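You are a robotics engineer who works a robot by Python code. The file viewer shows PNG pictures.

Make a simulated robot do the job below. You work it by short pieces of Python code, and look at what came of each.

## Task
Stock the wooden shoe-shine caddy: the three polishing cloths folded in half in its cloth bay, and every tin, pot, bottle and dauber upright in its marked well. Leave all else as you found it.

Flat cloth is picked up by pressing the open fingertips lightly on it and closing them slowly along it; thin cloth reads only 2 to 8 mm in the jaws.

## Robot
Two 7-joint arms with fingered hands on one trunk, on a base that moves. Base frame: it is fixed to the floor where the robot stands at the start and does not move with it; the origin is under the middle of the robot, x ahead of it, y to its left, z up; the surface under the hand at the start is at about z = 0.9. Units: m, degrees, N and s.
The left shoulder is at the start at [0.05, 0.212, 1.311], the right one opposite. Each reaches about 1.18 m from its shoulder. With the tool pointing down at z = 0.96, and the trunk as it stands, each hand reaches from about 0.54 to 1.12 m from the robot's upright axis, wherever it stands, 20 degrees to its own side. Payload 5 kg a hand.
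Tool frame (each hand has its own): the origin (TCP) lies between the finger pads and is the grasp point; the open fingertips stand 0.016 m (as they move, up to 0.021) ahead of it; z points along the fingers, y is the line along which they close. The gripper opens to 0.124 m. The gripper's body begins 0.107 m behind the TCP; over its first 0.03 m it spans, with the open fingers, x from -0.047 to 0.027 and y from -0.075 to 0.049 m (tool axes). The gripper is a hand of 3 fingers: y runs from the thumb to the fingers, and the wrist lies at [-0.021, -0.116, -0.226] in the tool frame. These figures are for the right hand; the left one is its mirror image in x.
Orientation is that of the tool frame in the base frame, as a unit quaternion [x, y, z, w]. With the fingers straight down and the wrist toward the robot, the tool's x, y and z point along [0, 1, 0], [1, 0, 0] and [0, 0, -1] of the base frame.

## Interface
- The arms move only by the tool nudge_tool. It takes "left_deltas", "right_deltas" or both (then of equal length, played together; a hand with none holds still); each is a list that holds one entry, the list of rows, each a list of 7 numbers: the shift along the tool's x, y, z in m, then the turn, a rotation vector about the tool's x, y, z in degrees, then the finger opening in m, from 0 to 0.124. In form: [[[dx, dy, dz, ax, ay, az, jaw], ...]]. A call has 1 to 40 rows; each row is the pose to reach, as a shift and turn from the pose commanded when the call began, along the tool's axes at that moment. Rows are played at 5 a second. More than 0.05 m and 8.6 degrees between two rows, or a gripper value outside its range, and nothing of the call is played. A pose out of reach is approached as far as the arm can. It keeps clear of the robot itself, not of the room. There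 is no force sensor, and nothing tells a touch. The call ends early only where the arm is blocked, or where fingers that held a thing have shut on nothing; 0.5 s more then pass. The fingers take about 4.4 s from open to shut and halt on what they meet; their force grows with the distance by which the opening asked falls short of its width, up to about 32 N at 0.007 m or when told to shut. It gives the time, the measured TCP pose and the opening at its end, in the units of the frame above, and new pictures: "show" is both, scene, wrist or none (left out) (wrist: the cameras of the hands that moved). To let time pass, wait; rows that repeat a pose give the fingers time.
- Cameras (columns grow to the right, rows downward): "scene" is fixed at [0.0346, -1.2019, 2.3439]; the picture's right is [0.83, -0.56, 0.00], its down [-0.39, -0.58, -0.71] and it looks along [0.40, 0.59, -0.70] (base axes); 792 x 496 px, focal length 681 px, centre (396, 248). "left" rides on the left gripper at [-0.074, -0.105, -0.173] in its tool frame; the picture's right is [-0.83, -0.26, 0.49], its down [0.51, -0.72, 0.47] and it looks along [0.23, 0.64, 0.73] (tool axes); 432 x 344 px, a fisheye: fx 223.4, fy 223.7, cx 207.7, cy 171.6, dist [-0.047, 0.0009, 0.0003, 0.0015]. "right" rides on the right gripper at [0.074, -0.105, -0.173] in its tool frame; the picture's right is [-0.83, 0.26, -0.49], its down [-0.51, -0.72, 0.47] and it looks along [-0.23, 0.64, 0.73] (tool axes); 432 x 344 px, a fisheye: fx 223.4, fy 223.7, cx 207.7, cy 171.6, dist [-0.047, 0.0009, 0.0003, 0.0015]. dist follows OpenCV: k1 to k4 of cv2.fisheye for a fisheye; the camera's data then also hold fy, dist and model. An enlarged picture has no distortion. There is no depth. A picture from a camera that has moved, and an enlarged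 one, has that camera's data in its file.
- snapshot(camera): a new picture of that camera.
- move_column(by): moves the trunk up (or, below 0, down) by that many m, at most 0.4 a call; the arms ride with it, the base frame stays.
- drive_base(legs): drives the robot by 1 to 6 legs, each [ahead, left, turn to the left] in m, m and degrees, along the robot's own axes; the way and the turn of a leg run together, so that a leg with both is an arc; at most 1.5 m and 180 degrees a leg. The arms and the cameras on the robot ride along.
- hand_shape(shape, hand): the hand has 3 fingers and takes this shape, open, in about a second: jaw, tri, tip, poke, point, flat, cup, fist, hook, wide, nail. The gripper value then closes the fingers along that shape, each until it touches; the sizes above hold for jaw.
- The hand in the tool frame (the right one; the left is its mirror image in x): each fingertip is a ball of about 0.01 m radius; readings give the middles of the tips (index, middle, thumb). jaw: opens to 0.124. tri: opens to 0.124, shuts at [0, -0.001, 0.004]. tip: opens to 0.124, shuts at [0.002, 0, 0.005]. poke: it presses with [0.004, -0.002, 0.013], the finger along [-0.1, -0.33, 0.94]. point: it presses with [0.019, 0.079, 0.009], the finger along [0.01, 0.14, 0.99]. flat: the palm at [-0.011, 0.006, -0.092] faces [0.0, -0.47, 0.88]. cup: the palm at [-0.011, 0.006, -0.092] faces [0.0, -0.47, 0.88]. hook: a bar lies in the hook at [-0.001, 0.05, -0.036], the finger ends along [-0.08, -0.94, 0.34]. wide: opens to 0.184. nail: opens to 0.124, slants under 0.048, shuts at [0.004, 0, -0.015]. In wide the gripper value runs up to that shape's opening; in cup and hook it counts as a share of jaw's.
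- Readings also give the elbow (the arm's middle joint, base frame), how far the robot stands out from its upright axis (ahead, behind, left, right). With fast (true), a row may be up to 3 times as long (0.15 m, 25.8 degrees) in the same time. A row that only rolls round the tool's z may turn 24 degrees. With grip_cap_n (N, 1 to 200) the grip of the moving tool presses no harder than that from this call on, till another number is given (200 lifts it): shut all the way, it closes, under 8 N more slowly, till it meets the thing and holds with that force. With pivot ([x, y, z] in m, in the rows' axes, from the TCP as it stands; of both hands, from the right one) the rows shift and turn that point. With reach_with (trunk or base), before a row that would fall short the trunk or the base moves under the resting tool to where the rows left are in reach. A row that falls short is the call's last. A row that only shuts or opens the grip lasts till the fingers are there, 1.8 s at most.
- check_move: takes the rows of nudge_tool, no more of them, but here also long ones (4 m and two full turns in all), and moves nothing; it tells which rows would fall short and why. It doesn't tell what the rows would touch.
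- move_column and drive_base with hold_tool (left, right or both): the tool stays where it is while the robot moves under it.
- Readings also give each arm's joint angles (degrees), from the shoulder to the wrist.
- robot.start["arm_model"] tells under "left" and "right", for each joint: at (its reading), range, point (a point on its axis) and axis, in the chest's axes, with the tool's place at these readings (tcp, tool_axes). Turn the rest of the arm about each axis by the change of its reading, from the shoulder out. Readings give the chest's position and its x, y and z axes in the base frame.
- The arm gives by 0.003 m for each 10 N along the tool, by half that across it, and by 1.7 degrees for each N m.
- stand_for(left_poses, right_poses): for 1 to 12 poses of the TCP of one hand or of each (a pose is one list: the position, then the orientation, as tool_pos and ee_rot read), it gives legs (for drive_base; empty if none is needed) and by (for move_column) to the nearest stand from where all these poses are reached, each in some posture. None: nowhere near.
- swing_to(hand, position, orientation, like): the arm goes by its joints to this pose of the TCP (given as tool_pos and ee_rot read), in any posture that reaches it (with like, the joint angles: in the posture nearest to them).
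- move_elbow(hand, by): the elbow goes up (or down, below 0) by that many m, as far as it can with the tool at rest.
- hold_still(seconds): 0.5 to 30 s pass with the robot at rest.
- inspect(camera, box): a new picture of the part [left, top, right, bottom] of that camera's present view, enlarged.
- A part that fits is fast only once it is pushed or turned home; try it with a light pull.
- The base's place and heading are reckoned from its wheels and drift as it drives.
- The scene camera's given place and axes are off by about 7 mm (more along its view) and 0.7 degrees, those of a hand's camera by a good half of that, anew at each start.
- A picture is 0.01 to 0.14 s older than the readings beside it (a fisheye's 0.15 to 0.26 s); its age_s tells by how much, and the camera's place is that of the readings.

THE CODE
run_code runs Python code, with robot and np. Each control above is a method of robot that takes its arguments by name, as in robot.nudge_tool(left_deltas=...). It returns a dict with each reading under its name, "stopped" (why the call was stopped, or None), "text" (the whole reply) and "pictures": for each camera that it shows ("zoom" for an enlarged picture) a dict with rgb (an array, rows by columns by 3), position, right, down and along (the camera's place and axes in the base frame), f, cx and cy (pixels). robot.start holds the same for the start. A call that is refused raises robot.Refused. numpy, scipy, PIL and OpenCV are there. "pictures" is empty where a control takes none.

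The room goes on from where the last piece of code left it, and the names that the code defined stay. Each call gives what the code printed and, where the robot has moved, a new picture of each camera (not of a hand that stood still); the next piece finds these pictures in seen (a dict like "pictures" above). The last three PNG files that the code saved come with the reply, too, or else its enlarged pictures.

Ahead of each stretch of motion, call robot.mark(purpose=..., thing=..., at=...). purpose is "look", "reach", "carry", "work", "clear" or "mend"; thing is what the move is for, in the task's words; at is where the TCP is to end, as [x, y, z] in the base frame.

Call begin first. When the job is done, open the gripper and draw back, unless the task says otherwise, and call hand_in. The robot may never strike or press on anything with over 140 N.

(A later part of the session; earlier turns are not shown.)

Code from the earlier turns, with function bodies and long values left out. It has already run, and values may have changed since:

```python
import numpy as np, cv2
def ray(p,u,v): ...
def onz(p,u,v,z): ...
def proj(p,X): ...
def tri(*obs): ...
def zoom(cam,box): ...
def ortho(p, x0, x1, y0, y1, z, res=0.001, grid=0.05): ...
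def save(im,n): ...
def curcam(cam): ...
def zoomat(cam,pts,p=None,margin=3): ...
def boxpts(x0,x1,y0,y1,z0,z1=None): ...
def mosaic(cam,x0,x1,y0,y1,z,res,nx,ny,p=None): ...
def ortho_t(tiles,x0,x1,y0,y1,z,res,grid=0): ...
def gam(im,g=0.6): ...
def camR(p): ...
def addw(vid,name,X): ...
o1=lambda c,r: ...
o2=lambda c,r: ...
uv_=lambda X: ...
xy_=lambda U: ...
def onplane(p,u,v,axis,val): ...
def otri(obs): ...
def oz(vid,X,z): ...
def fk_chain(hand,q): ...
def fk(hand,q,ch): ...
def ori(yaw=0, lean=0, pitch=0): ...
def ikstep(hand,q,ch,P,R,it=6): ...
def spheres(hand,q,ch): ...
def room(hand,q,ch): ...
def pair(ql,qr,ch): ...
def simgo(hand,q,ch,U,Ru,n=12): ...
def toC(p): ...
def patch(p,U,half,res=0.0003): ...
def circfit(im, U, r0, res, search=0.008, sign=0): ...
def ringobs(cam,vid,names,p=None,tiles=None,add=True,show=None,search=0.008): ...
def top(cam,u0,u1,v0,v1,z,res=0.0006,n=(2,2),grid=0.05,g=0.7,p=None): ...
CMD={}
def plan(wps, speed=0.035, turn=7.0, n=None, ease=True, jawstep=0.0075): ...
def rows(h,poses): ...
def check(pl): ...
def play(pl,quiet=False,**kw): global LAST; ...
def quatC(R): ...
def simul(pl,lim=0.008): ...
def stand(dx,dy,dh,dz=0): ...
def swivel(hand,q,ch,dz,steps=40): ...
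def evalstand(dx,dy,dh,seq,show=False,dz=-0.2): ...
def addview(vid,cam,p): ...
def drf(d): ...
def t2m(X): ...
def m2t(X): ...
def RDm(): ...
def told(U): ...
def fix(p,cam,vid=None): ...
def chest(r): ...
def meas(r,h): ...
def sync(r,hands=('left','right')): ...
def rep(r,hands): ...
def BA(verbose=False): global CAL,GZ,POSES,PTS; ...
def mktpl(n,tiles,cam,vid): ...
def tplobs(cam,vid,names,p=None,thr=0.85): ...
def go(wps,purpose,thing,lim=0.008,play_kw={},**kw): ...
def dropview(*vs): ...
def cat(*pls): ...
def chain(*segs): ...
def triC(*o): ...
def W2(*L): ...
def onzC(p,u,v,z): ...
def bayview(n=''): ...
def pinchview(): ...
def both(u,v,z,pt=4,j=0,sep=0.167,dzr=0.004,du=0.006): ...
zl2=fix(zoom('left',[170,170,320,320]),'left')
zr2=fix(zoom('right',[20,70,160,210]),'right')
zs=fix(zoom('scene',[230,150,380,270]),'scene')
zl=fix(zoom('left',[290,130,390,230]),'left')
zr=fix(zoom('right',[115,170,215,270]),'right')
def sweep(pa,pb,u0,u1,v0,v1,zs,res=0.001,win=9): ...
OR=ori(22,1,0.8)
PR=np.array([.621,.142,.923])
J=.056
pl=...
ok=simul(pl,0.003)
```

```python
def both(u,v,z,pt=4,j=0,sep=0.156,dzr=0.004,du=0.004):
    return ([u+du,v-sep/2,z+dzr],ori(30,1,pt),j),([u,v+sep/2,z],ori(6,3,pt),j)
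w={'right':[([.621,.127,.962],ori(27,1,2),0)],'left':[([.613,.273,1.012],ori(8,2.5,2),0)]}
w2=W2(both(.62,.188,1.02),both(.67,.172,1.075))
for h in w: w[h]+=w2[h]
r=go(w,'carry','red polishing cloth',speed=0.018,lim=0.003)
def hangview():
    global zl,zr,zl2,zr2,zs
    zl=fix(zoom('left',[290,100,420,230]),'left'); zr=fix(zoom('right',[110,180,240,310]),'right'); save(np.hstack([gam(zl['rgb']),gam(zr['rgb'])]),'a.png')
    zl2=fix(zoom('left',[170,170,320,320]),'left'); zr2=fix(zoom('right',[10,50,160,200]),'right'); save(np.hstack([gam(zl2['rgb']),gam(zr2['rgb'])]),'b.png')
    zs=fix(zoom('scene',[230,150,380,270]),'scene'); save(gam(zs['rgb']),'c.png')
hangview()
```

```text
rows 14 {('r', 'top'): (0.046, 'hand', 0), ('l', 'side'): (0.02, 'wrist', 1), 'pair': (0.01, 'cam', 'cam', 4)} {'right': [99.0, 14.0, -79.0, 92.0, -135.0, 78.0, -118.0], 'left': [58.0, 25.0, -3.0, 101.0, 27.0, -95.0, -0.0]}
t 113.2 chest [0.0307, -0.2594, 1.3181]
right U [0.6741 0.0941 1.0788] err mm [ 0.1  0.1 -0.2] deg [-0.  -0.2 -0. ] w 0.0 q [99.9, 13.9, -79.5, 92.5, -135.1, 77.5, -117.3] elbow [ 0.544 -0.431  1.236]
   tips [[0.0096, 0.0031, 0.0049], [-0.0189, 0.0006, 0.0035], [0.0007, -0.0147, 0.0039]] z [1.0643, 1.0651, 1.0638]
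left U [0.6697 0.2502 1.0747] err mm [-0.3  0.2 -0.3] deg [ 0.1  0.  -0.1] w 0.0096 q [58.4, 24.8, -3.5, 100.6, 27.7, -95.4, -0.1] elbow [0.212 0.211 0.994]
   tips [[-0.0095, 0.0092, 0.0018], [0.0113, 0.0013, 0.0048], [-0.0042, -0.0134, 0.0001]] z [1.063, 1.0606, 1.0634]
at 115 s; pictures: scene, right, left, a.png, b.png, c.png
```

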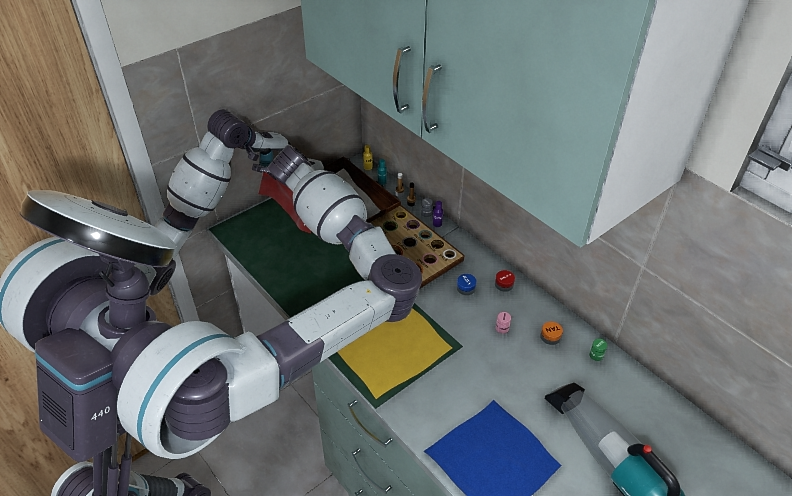

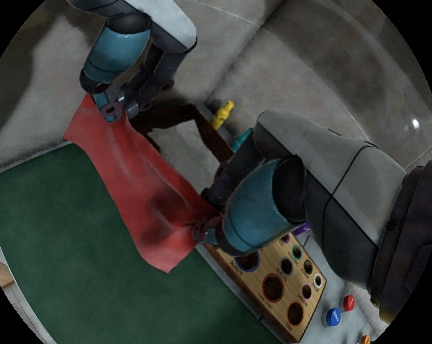

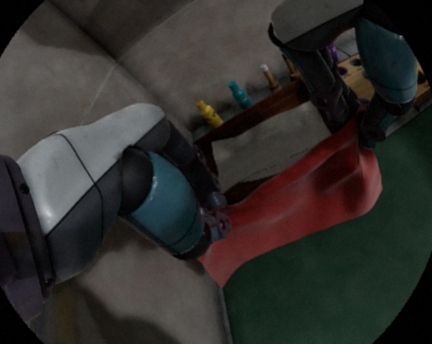

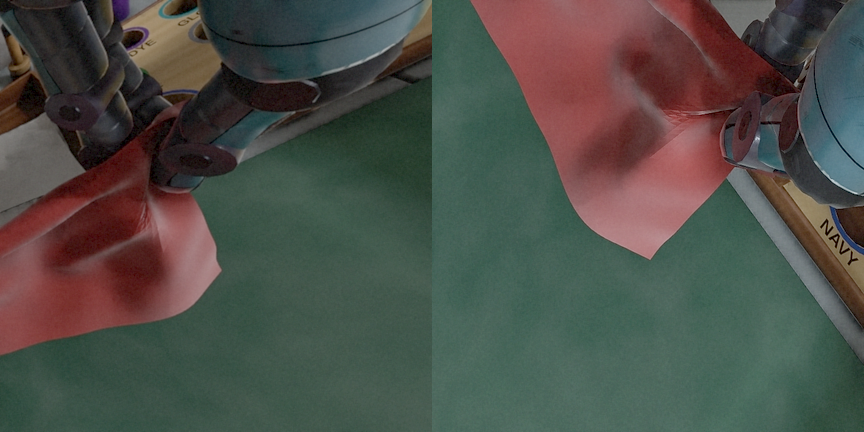

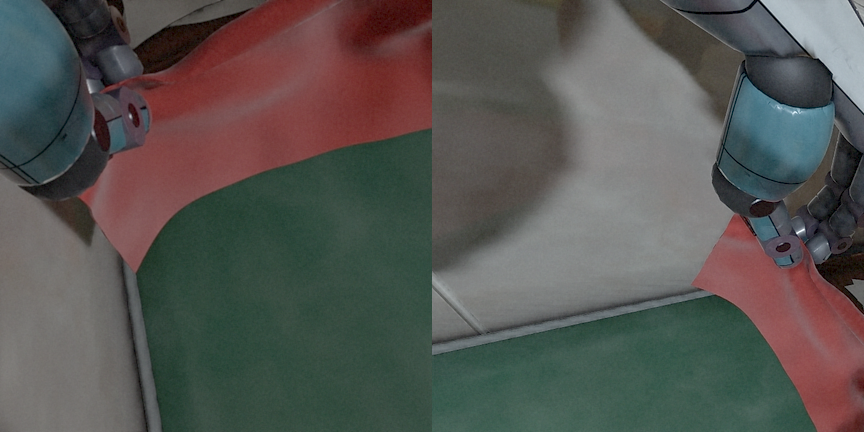

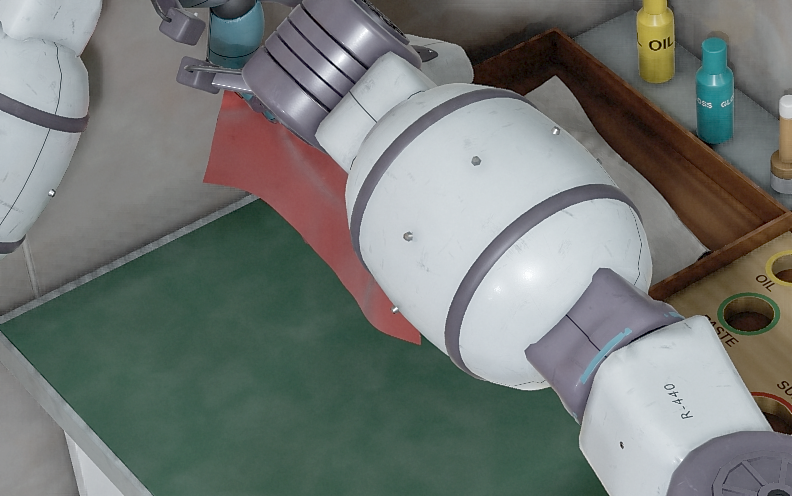

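```python
print('NR',triC((zl,221,270),(zr,218,259),(zs,421,345)))
print('NL',triC((zl2,136,272),(zr2,260,287),(zs,203,182)))
print('topL',triC((zr2,303,215),(zs,223,92)))
```

```text
NR (array([0.6489, 0.0654, 0.9703]), [0.0008, 0.001, 0.0002])
NL (array([0.6153, 0.2978, 0.9862]), [0.0007, 0.0011, 0.0005])
topL (array([0.6478, 0.3038, 1.0532]), [0.0015, 0.0015])
at 115 s; pictures: none, as the robot has not moved
```

```python
w=W2(both(.715,.173,1.015),both(.765,.173,1.0),both(.83,.173,.985),both(.895,.173,.95))
r=go(w,'work','fold the red polishing cloth into the bay',speed=0.022,lim=0.003)
bayview()
```

```text
rows 16 {('l', 'side'): (0.039, 'fore', 0), 'pair': (0.015, 'cam', 'cam', 0)} {'right': [96.0, 2.0, -79.0, 45.0, -127.0, 51.0, -146.0], 'left': [76.0, 13.0, -12.0, 51.0, 20.0, -65.0, -8.0]}
t 119.2 chest [0.0314, -0.2592, 1.3168]
right U [0.8988 0.0955 0.954 ] err mm [-0.2  0.5  0. ] deg [0.1 0.1 0. ] w 0.0 q [96.5, 2.2, -80.2, 44.8, -126.7, 50.5, -145.8] elbow [ 0.522 -0.337  1.205]
   tips [[0.0096, 0.0031, 0.0049], [-0.0189, 0.0006, 0.0035], [0.0007, -0.0147, 0.0039]] z [0.9395, 0.9402, 0.9391]
left U [0.8951 0.2507 0.9506] err mm [ 0.1 -0.3  0.6] deg [ 0.3  0.1 -0.2] w 0.0096 q [76.3, 13.1, -12.5, 51.3, 20.6, -65.0, -8.2] elbow [0.343 0.142 1.08 ]
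   tips [[-0.0095, 0.0092, 0.0018], [0.0111, 0.0001, 0.0046], [-0.0056, -0.013, 0.0008]] z [0.9389, 0.9367, 0.9386]
at 119 s; pictures: scene, right, left, a.png, b.png
```

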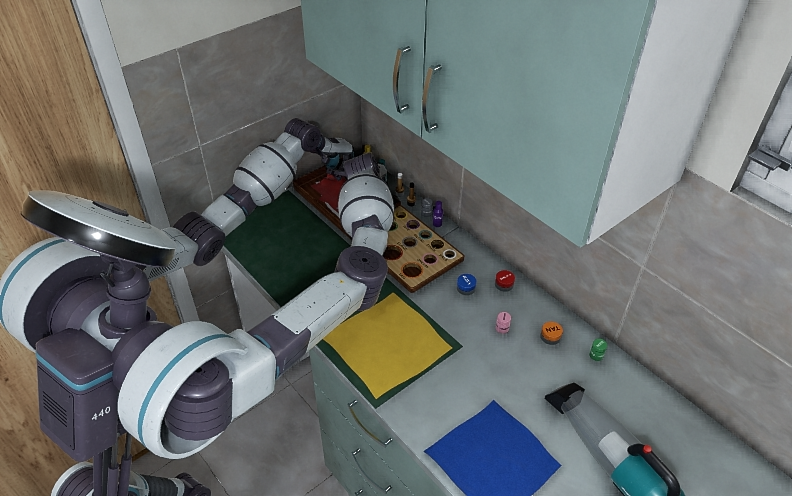

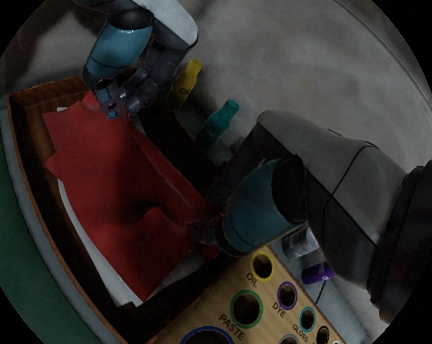

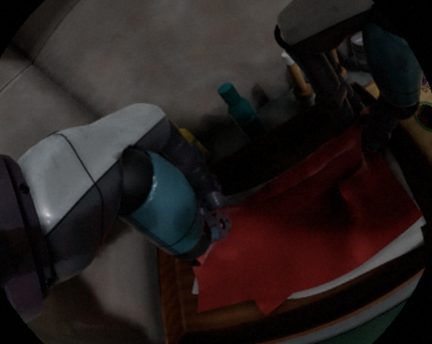

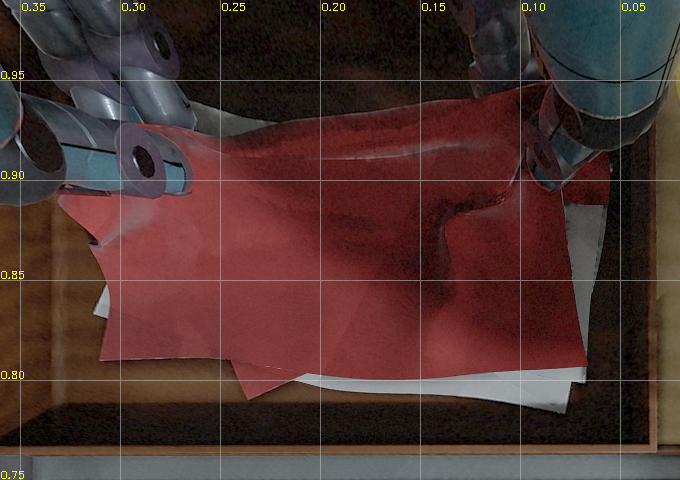

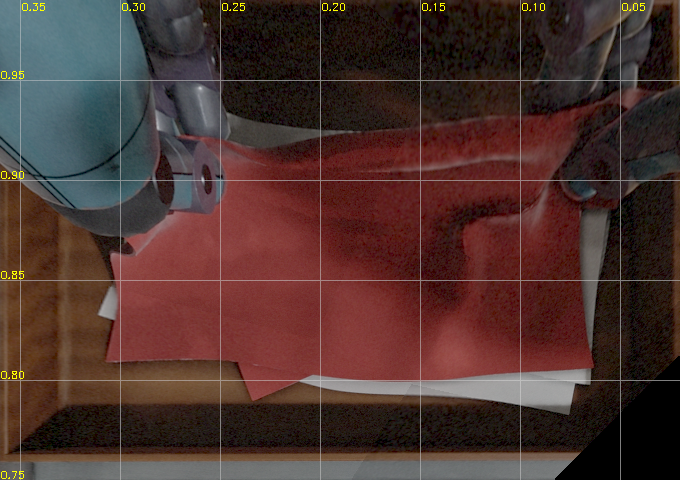

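```python
w=W2(both(.85,.173,1.02),both(.78,.16,1.06),both(.64,.10,1.06),both(.60,.085,1.0),both(.62,.085,.965),both(.655,.085,.932))
r=go(w,'mend','red polishing cloth back on the mat',speed=0.032,lim=0.003)
def matview(v0,v1,u0=0.45,u1=0.77):
    save(top('right',u0,u1,v0,v1,0.906,res=0.0005,n=(2,2),g=0.7),'a.png'); save(top('left',u0,u1,v0,v1,0.906,res=0.0005,n=(2,2),g=0.55),'b.png')
matview(-0.08,0.26)
```

```text
rows 19 {('r', 'top'): (0.055, 'hand', 18), ('l', 'side'): (0.041, 'wrist', 0), ('l', 'top'): (0.051, 'hand', 18), 'pair': (0.015, 'cam', 'cam', 0)} {'right': [91.0, 24.0, -87.0, 101.0, -144.0, 70.0, -112.0], 'left': [45.0, 20.0, -8.0, 106.0, 20.0, -86.0, 4.0]}
t 123.5 chest [0.031, -0.2592, 1.318]
right U [0.6593 0.0074 0.9363] err mm [0.3 0.4 0.3] deg [-0.1  0.1  0. ] w 0.0 q [90.5, 24.2, -85.5, 101.1, -144.5, 70.1, -112.9] elbow [ 0.525 -0.522  1.165]
   tips [[0.0096, 0.0031, 0.0049], [-0.0189, 0.0006, 0.0035], [0.0007, -0.0147, 0.0039]] z [0.9218, 0.9225, 0.9214]
left U [0.6554 0.1628 0.9324] err mm [ 0.4 -0.2  0.4] deg [ 0.  -0.1  0.1] w 0.0096 q [44.7, 19.8, -7.8, 105.5, 19.5, -85.5, 4.2] elbow [0.148 0.152 0.916]
   tips [[-0.0095, 0.0092, 0.0018], [0.0111, 0.0001, 0.0046], [-0.0056, -0.013, 0.0008]] z [0.9208, 0.9184, 0.9204]
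at 124 s; pictures: scene, right, left, a.png, b.png
```

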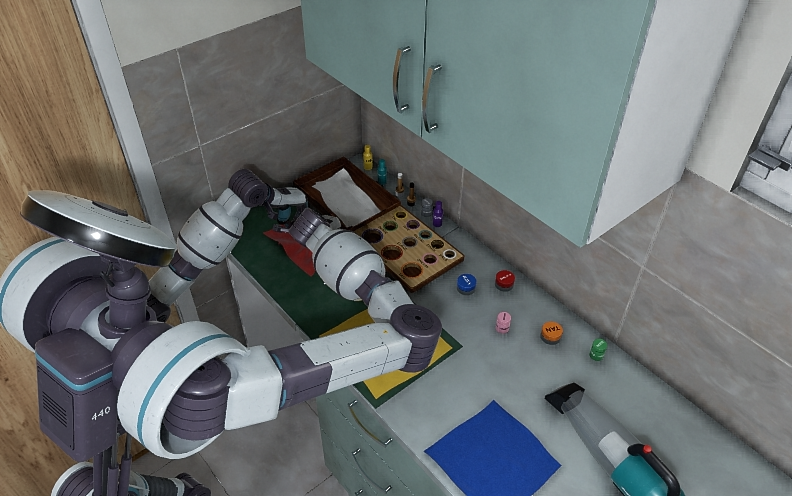

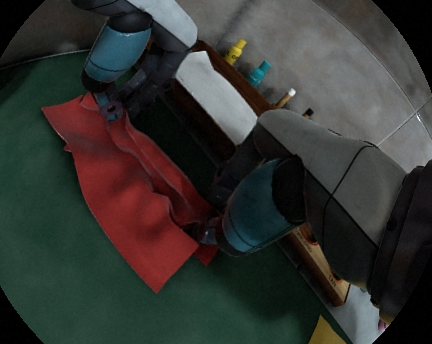

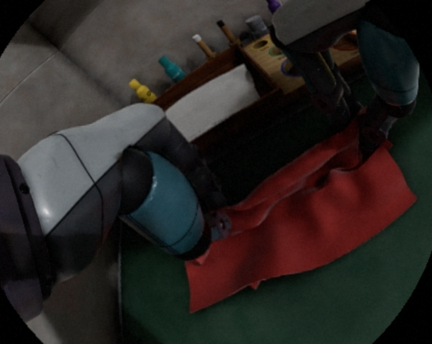

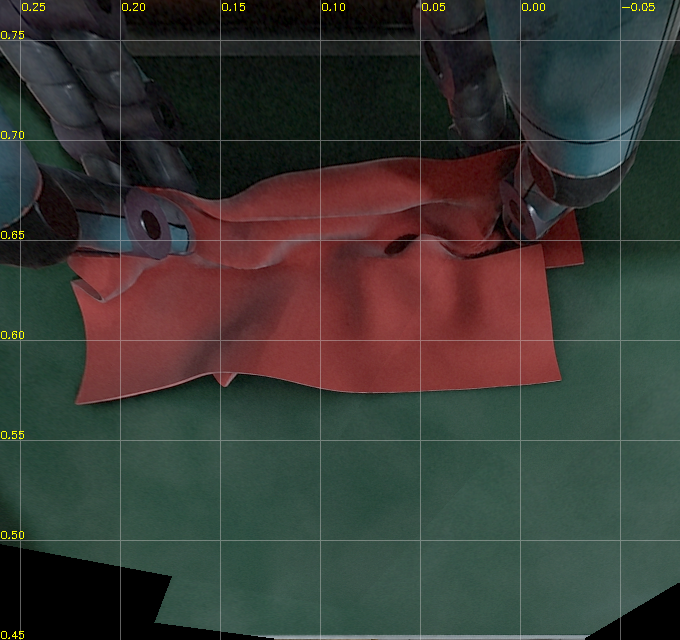

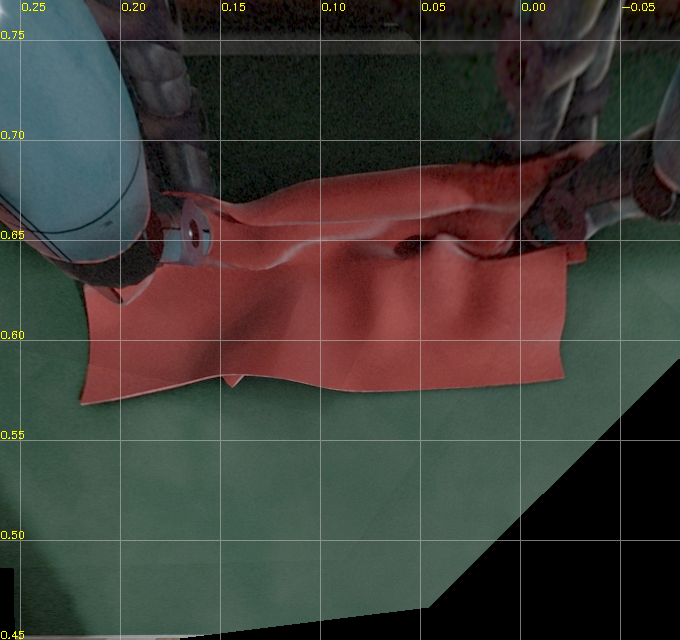

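```python
J=.062; ORd=ori(18,1,-4); OLd=ori(2,1.5,-4)
pl=chain(({'right':[([.662,.007,.94],ori(30,1,4),.03),([.655,.008,.972],ori(26,1,2),.045),([.57,.012,.955],ORd,J)],'left':[([.657,.163,.936],ori(6,3,4),.03),([.65,.168,.968],ori(5,2,2),.045),([.56,.183,.951],OLd,J)]},dict(jawstep=0.0055,speed=0.03,ease=False)),
  ({'right':[([.563,.012,.9225],ORd,J)],'left':[([.553,.185,.9185],OLd,J)]},dict(speed=0.012,ease=False)))
if simul(pl,0.003):
    robot.mark(purpose='mend',thing='pull the red polishing cloth\'s hem out',at=told([.553,.185,.9185])); r=play(pl); matview(-0.08,0.26)
```

```text
rows 15 {('r', 'top'): (0.037, 'hand', 14), ('l', 'top'): (0.033, 'hand', 14), 'pair': (0.003, 'cam', 'cam', 11)} {'right': [89.0, 20.0, -86.0, 107.0, -143.0, 87.0, -97.0], 'left': [37.0, 25.0, -2.0, 113.0, 29.0, -94.0, 1.0]}
t 128.3 chest [0.0293, -0.2602, 1.3189]
right U [0.5639 0.0118 0.9259] err mm [ 0.9 -0.2  3.4] deg [ 0.4 -0.4  0.1] w 0.0619 q [88.4, 19.6, -85.7, 107.2, -143.0, 87.2, -97.6] elbow [ 0.521 -0.484  1.146]
   tips [[0.0075, 0.0417, 0.0049], [-0.0158, 0.0406, 0.0048], [0.0002, -0.0426, 0.0038]] z [0.9086, 0.9083, 0.9147]
left U [0.5523 0.1852 0.9204] err mm [-0.7  0.2  1.9] deg [ 0.1 -0.5  0.2] w 0.0612 q [37.2, 24.5, -1.6, 113.4, 28.2, -94.2, 0.7] elbow [0.082 0.177 0.907]
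   tips [[-0.0085, 0.0413, 0.0045], [0.0164, 0.0405, 0.005], [0.0008, -0.0419, 0.0026]] z [0.9032, 0.9034, 0.9104]
at 128 s; pictures: scene, right, left, a.png, b.png
```

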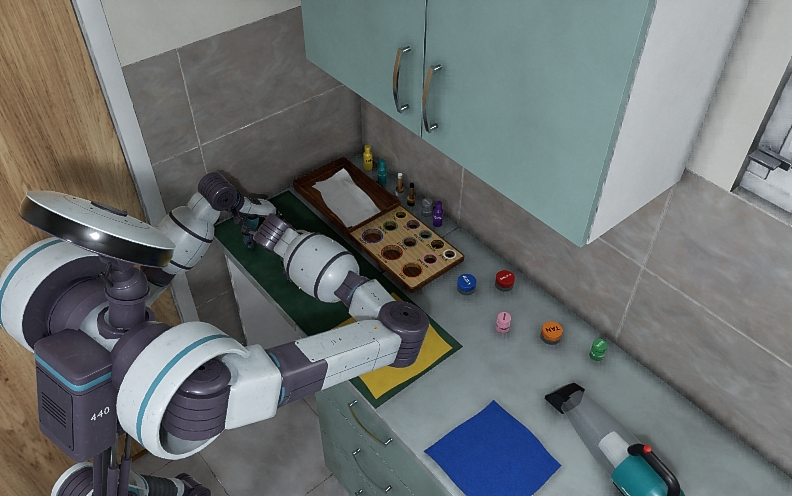

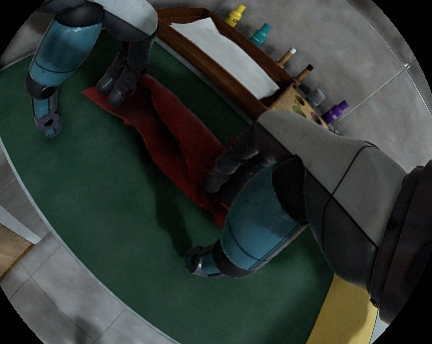

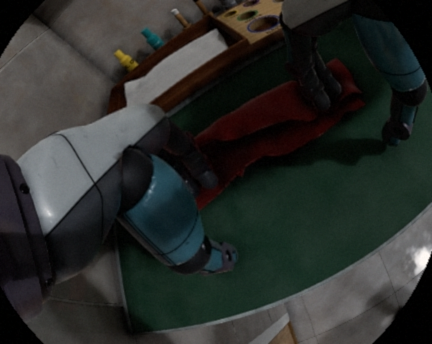

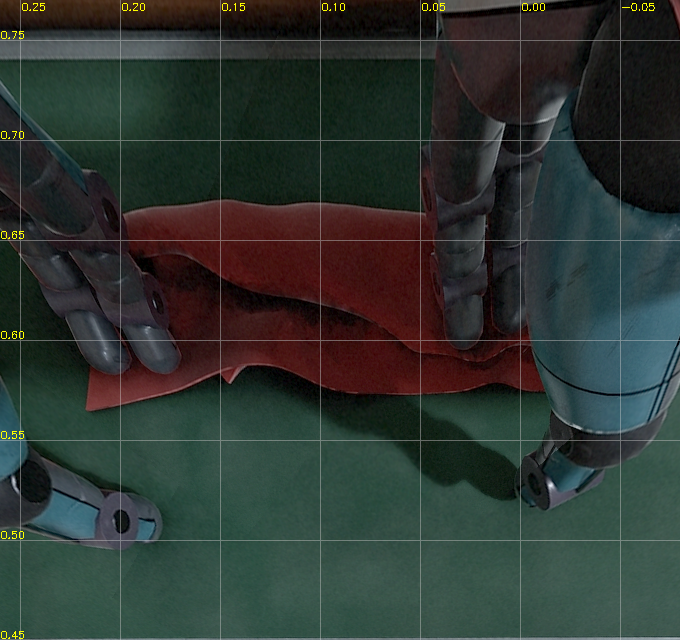

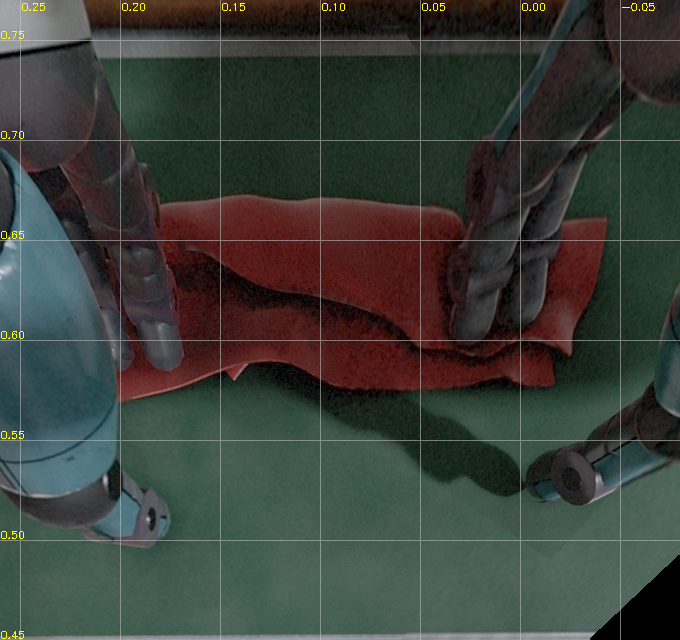

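```python
ORd=ori(15,1,-4)
pl=chain(({'right':[([.564,.012,.942],ori(17,1,-4),J),([.547,.008,.94],ORd,J),([.545,.008,.9225],ORd,J)],'left':[(CMD['left'][0],OLd,J)]*3},dict(speed=0.012,ease=False)),
  ({'right':[([.493,.008,.9225],ORd,J)],'left':[([.495,.185,.9185],OLd,J)]},dict(speed=0.012)))
if simul(pl,0.003):
    r=play(pl); matview(-0.08,0.26)
```

```text
rows 12 {('r', 'top'): (0.037, 'hand', 4), ('l', 'top'): (0.033, 'hand', 0), 'pair': (0.005, 'cam', 'cam', 11)} {'right': [86.0, 18.0, -87.0, 114.0, -145.0, 95.0, -89.0], 'left': [31.0, 26.0, 2.0, 120.0, 31.0, -96.0, 1.0]}
t 131.4 chest [0.0305, -0.2597, 1.3178]
right U [0.4949 0.0082 0.9242] err mm [1.9 0.2 1.7] deg [ 0.  -0.3  0.3] w 0.0617 q [86.7, 17.8, -86.9, 114.4, -145.3, 95.5, -89.2] elbow [ 0.516 -0.471  1.13 ]
   tips [[0.0082, 0.0403, 0.0053], [-0.0153, 0.0397, 0.0039], [0.0002, -0.0426, 0.0038]] z [0.9064, 0.9075, 0.9132]
left U [0.4958 0.1854 0.9204] err mm [0.8 0.4 1.9] deg [ 0.1 -0.6 -0.1] w 0.0619 q [30.7, 26.5, 2.4, 120.9, 30.8, -95.4, 1.1] elbow [0.03  0.183 0.898]
   tips [[-0.0074, 0.0407, 0.0049], [0.0164, 0.0405, 0.005], [0.0008, -0.0419, 0.0026]] z [0.9029, 0.9035, 0.9103]
at 131 s; pictures: scene, right, left, a.png, b.png
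```

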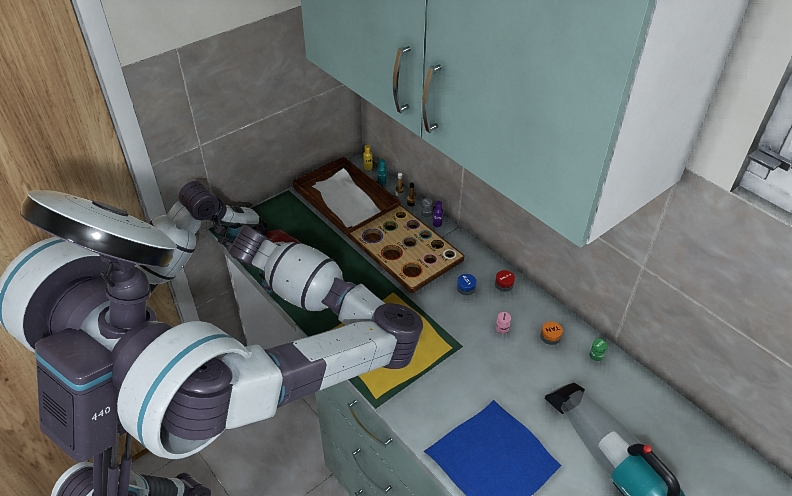

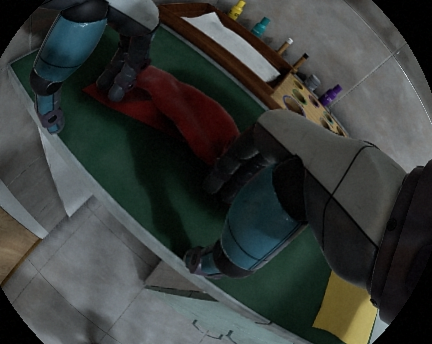

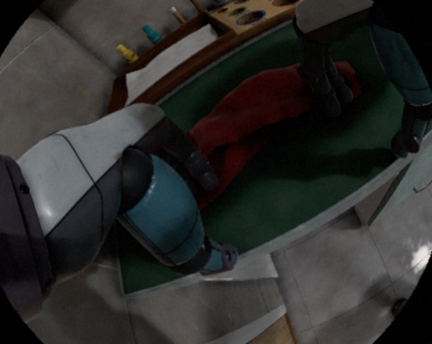

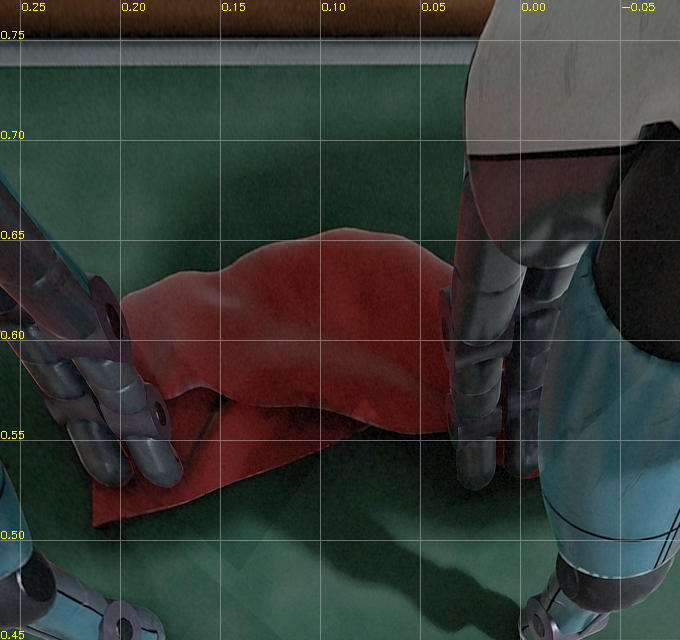

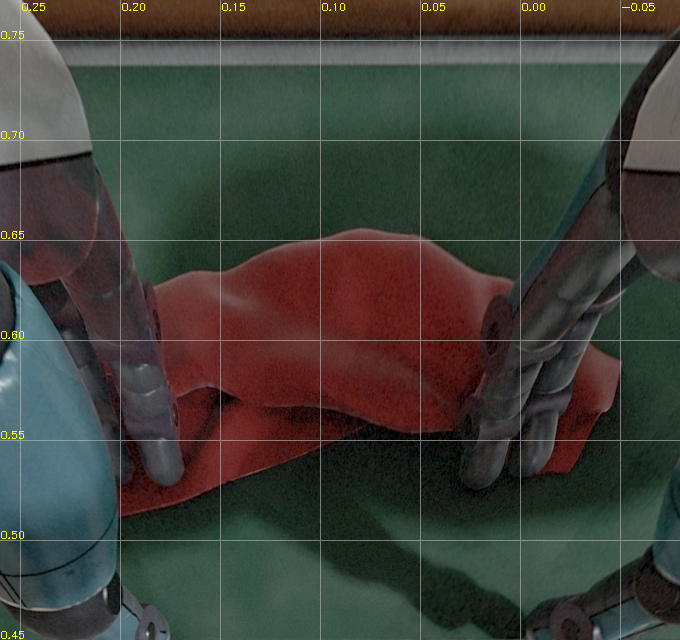

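```python
ORd=ori(20,1,-8); OLd=ori(2,1.5,-8)
w={'right':[([.497,.008,.965],ori(17,1,-4),J),([.562,-.002,.972],ORd,J)],'left':[([.497,.185,.961],ori(2,1.5,-4),J),([.565,.166,.968],OLd,J)]}
r=go(w,'mend','spread the red polishing cloth',speed=0.028,lim=0.003)
save(top('right',0.48,0.70,-0.08,0.26,0.91,res=0.0004,n=(2,3),g=0.5),'a.png'); save(top('left',0.48,0.70,-0.08,0.26,0.91,res=0.0004,n=(2,3),g=0.45),'b.png')
save(np.hstack([gam(zoom('right',[40,90,170,220])['rgb'],0.5),gam(zoom('left',[260,90,390,220])['rgb'],0.45)]),'c.png')
```

```text
rows 6 {('r', 'top'): (0.054, 'hand', 0), ('l', 'top'): (0.05, 'hand', 0), 'pair': (0.005, 'cam', 'cam', 5)} {'right': [91.0, 21.0, -82.0, 108.0, -134.0, 90.0, -102.0], 'left': [45.0, 24.0, -5.0, 113.0, 29.0, -104.0, 4.0]}
t 133.1 chest [0.0305, -0.2594, 1.3183]
right U [ 0.5624 -0.0016  0.972 ] err mm [0.4 0.4 0. ] deg [0.  0.1 0. ] w 0.0617 q [90.9, 20.9, -81.5, 108.3, -134.4, 89.8, -102.3] elbow [ 0.529 -0.494  1.168]
   tips [[0.0082, 0.0403, 0.0053], [-0.015, 0.0413, 0.0048], [0.0002, -0.0426, 0.0038]] z [0.9512, 0.9512, 0.9642]
left U [0.5644 0.1659 0.9682] err mm [-0.6 -0.1  0.2] deg [-0.1  0.2 -0.2] w 0.0619 q [45.1, 24.4, -5.3, 112.4, 29.4, -104.0, 4.0] elbow [0.135 0.187 0.932]
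   tips [[-0.0091, 0.0408, 0.005], [0.0164, 0.0405, 0.005], [0.0008, -0.0419, 0.0026]] z [0.9472, 0.9479, 0.9616]
at 133 s; pictures: scene, right, left, a.png, b.png, c.png
```

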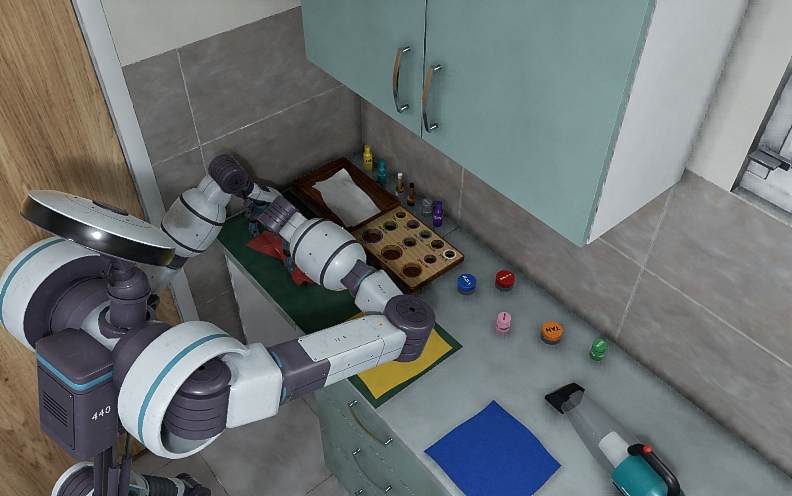

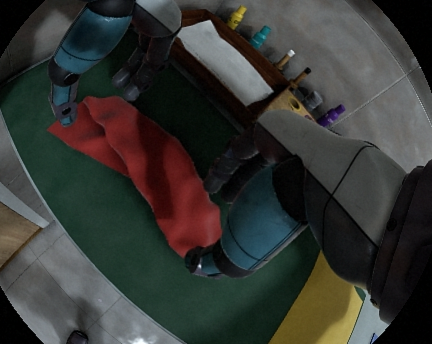

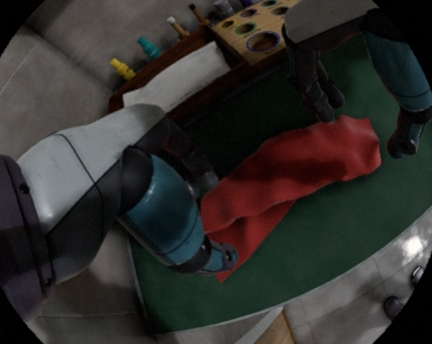

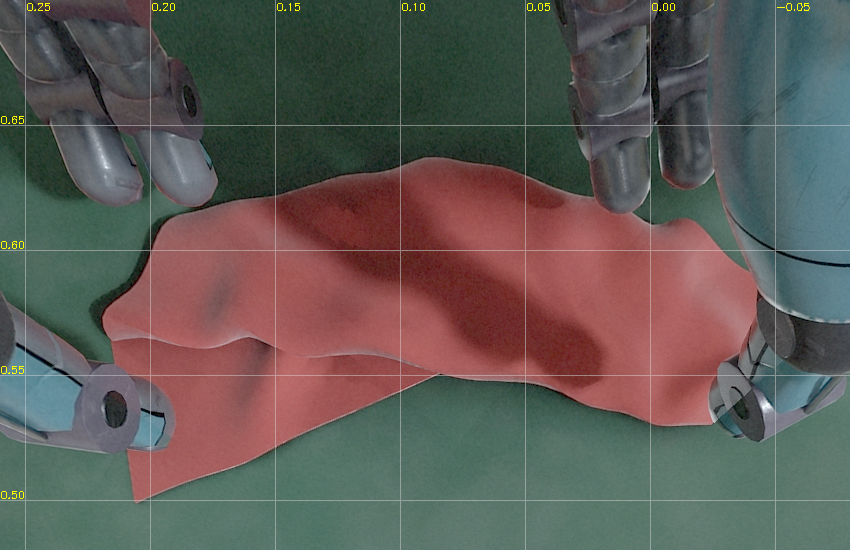

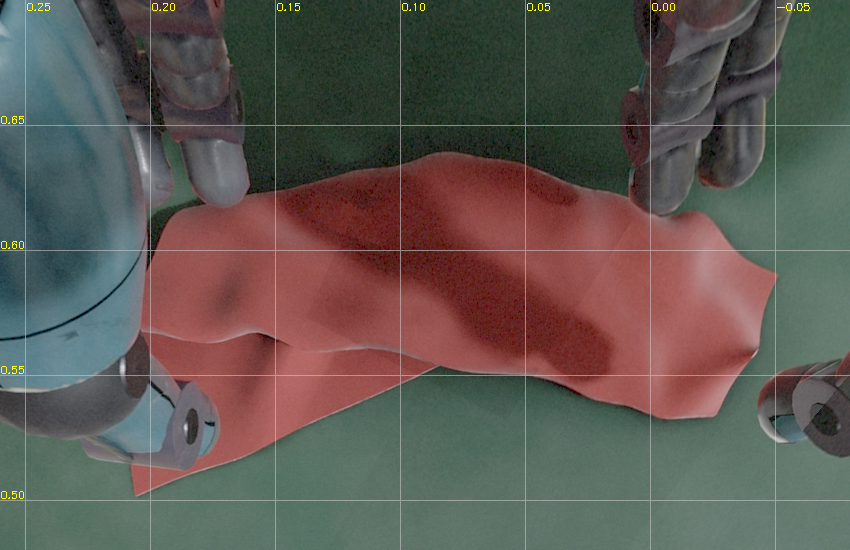

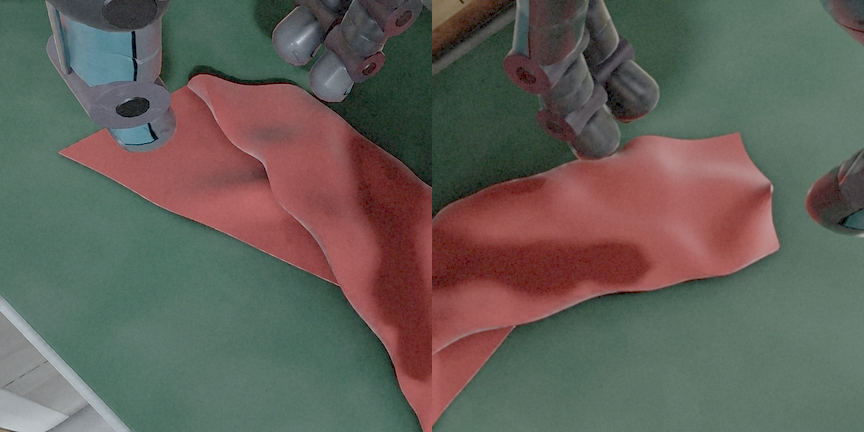

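```python
OR=ori(15,1,1.5); OL=ori(2,1.5,3)
PR=np.array([.536,.004,.9195]); PL=np.array([.565,.181,.9175])
pl=chain(({'right':[([.536,.004,.95],OR,.052)],'left':[([.565,.181,.946],OL,J)]},dict(speed=0.02,ease=False)),({'right':[(PR,OR,.052)],'left':[(PL,OL,J)]},dict(speed=0.007,ease=False)))
if simul(pl,0.003):
    robot.mark(purpose='mend',thing='unfold the red polishing cloth',at=told(PR)); r=play(pl)
    save(np.hstack([gam(zoom('right',[20,40,190,180])['rgb'],.5),gam(zoom('left',[280,70,430,220])['rgb'],.45),gam(zoom('right',[130,150,270,290])['rgb'],.5)]),'c.png')
```

```text
rows 7 {('r', 'top'): (0.037, 'hand', 6), ('l', 'top'): (0.036, 'hand', 6), 'pair': (0.012, 'cam', 'cam', 0)} {'right': [87.0, 20.0, -88.0, 113.0, -151.0, 92.0, -90.0], 'left': [35.0, 24.0, -1.0, 115.0, 28.0, -87.0, 0.0]}
t 134.9 chest [0.0296, -0.2598, 1.3181]
right U [0.5358 0.0044 0.922 ] err mm [-0.2  0.4  2.5] deg [ 0.2  0.  -0. ] w 0.0516 q [87.2, 19.6, -88.2, 112.8, -150.3, 92.0, -90.0] elbow [ 0.517 -0.486  1.135]
   tips [[0.0086, 0.0351, 0.0044], [-0.0155, 0.0359, 0.0046], [-0.0002, -0.036, 0.004]] z [0.9087, 0.908, 0.907]
left U [0.5644 0.1808 0.9194] err mm [-0.6 -0.2  1.9] deg [ 0.1 -0.   0.2] w 0.0617 q [34.6, 23.8, -0.6, 115.0, 27.4, -87.0, 0.1] elbow [0.066 0.168 0.897]
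   tips [[-0.0091, 0.0408, 0.005], [0.0164, 0.0405, 0.005], [0.0008, -0.0419, 0.0026]] z [0.9063, 0.907, 0.9046]
at 135 s; pictures: scene, right, left, c.png
```

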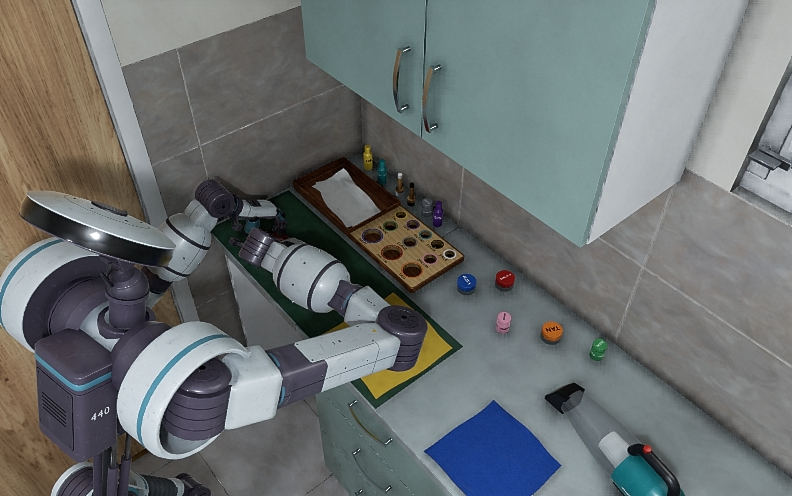

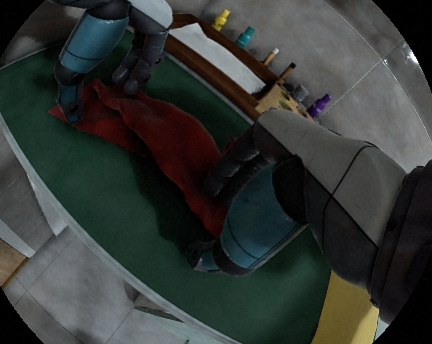

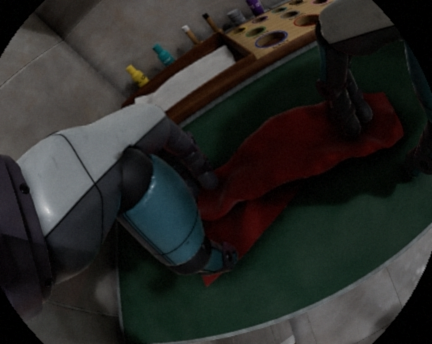

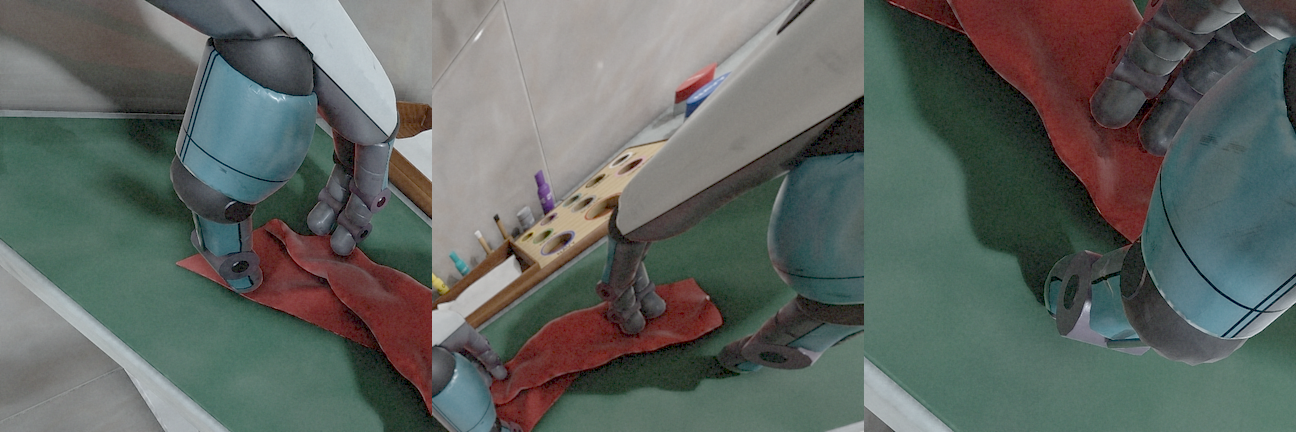

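```python
r=play({'right':[(PR,OR,0)]*3})
save(np.hstack([gam(zoom('left',[280,70,430,220])['rgb'],.45),gam(zoom('right',[130,150,270,290])['rgb'],.5)]),'c.png')
```

```text
t 138.4 chest [0.03, -0.2594, 1.3179]
right U [0.5359 0.0048 0.9223] err mm [-0.1  0.8  2.8] deg [0.2 0.  0.1] w 0.0 q [87.3, 19.6, -88.1, 112.8, -150.3, 92.0, -90.1] elbow [ 0.518 -0.485  1.135]
   tips [[0.0089, 0.0004, 0.0042], [-0.0178, 0.0024, 0.0057], [-0.0018, -0.0087, 0.0037]] z [0.9083, 0.9063, 0.9083]
at 138 s; pictures: scene, right, c.png
```

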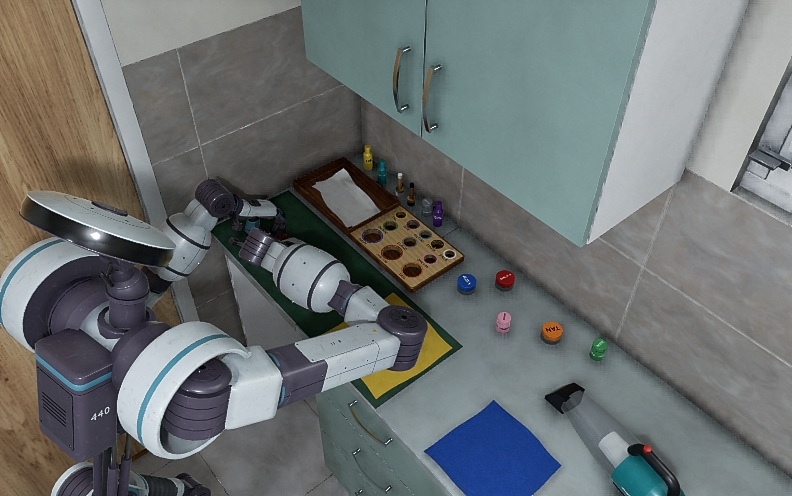

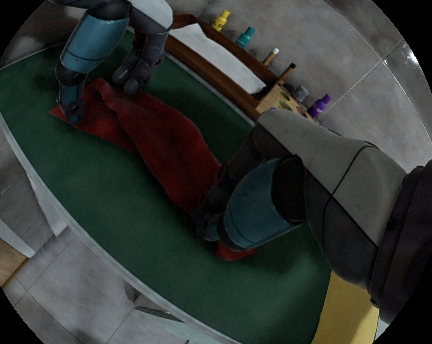

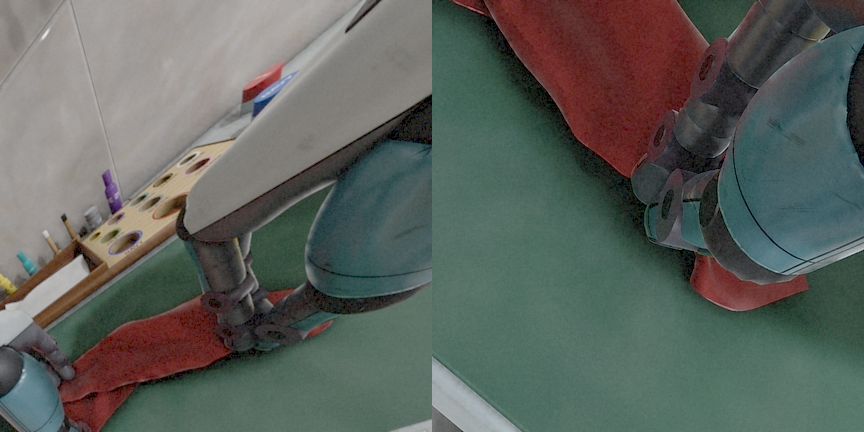

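```python
r=go({'right':[([.54,.002,.95],OR,0),([.575,0,.985],ori(16,1,1.5),0)]},'mend','unfold the red polishing cloth',speed=0.015,lim=0.003)
save(np.hstack([gam(zoom('left',[270,70,430,230])['rgb'],.45),gam(zoom('right',[110,150,280,320])['rgb'],.5)]),'c.png')
save(top('left',0.46,0.70,-0.08,0.26,0.906,res=0.0005,n=(2,2),g=0.45),'b.png')
```

```text
rows 8 {('r', 'top'): (0.044, 'hand', 0), 'pair': (0.021, 'cam', 'cam', 0)} {'right': [92.0, 21.0, -84.0, 112.0, -144.0, 92.0, -95.0]}
t 140.5 chest [0.0306, -0.2596, 1.3175]
right U [0.575  0.0003 0.9852] err mm [-0.   0.3  0.2] deg [0.2 0.  0.1] w 0.0 q [91.8, 21.1, -83.7, 111.8, -144.1, 91.7, -95.4] elbow [ 0.53  -0.495  1.172]
   tips [[0.0089, 0.0004, 0.0042], [-0.0178, 0.0024, 0.0057], [-0.0018, -0.0087, 0.0037]] z [0.9712, 0.9692, 0.9712]
at 142 s; pictures: scene, right, c.png, b.png
```

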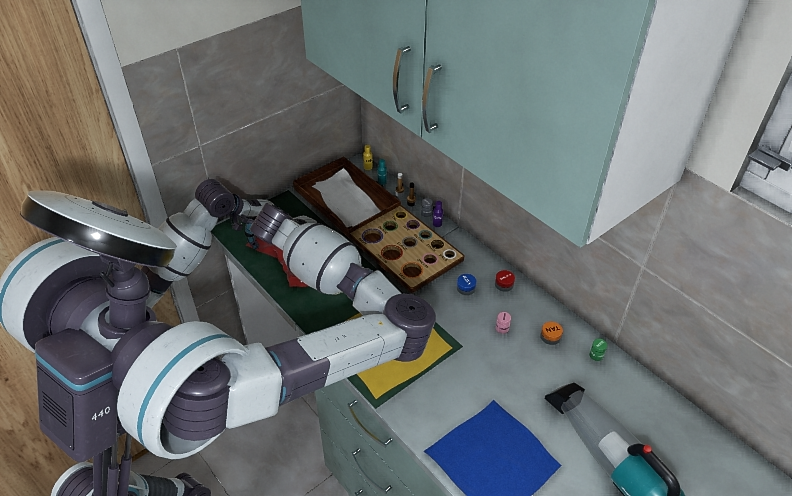

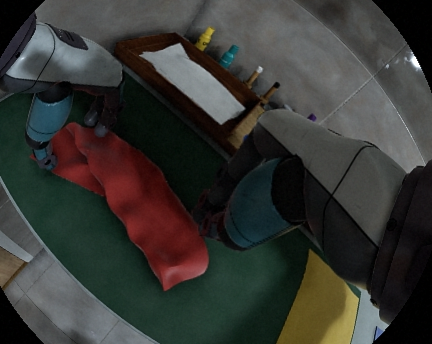

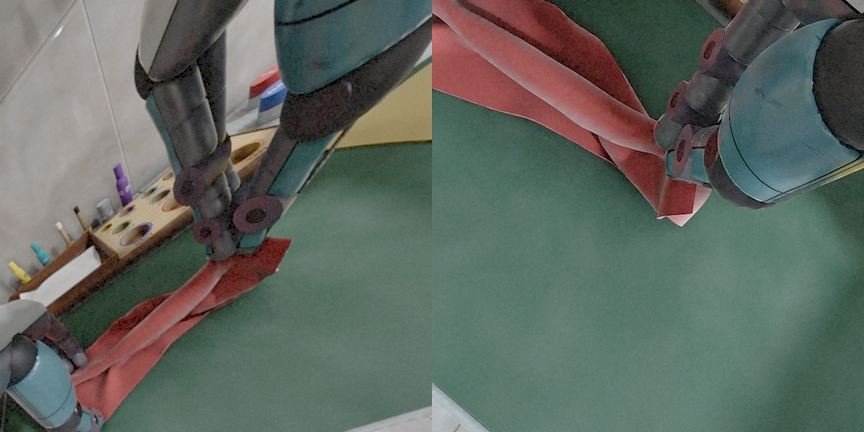

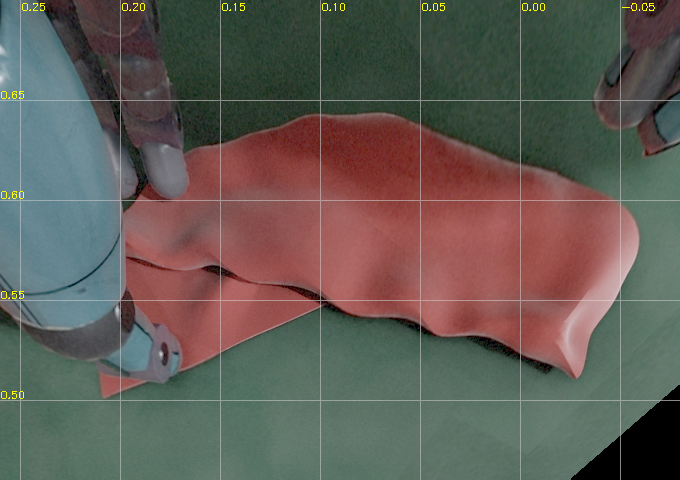

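```python
z=fix(zoom('right',[110,150,280,320]),'right')
for px in ((0,97),(90,118),(178,162),(225,217)): print(px,onzC(z,*px,.906))
save(top('right',0.46,0.70,-0.08,0.26,0.908,res=0.0004,n=(2,3),g=0.5),'a.png')
save(gam(zoom('scene',[260,230,340,300])['rgb'],.6),'b.png')
save(gam(zoom('right',[130,200,230,300])['rgb'],.5),'c.png')
```

```text
(0, 97) [0.5344 0.1118 0.906 ]
(90, 118) [0.5588 0.0706 0.906 ]
(178, 162) [0.5749 0.0142 0.906 ]
(225, 217) [ 0.5687 -0.0291  0.906 ]
at 142 s; pictures: a.png, b.png, c.png
```

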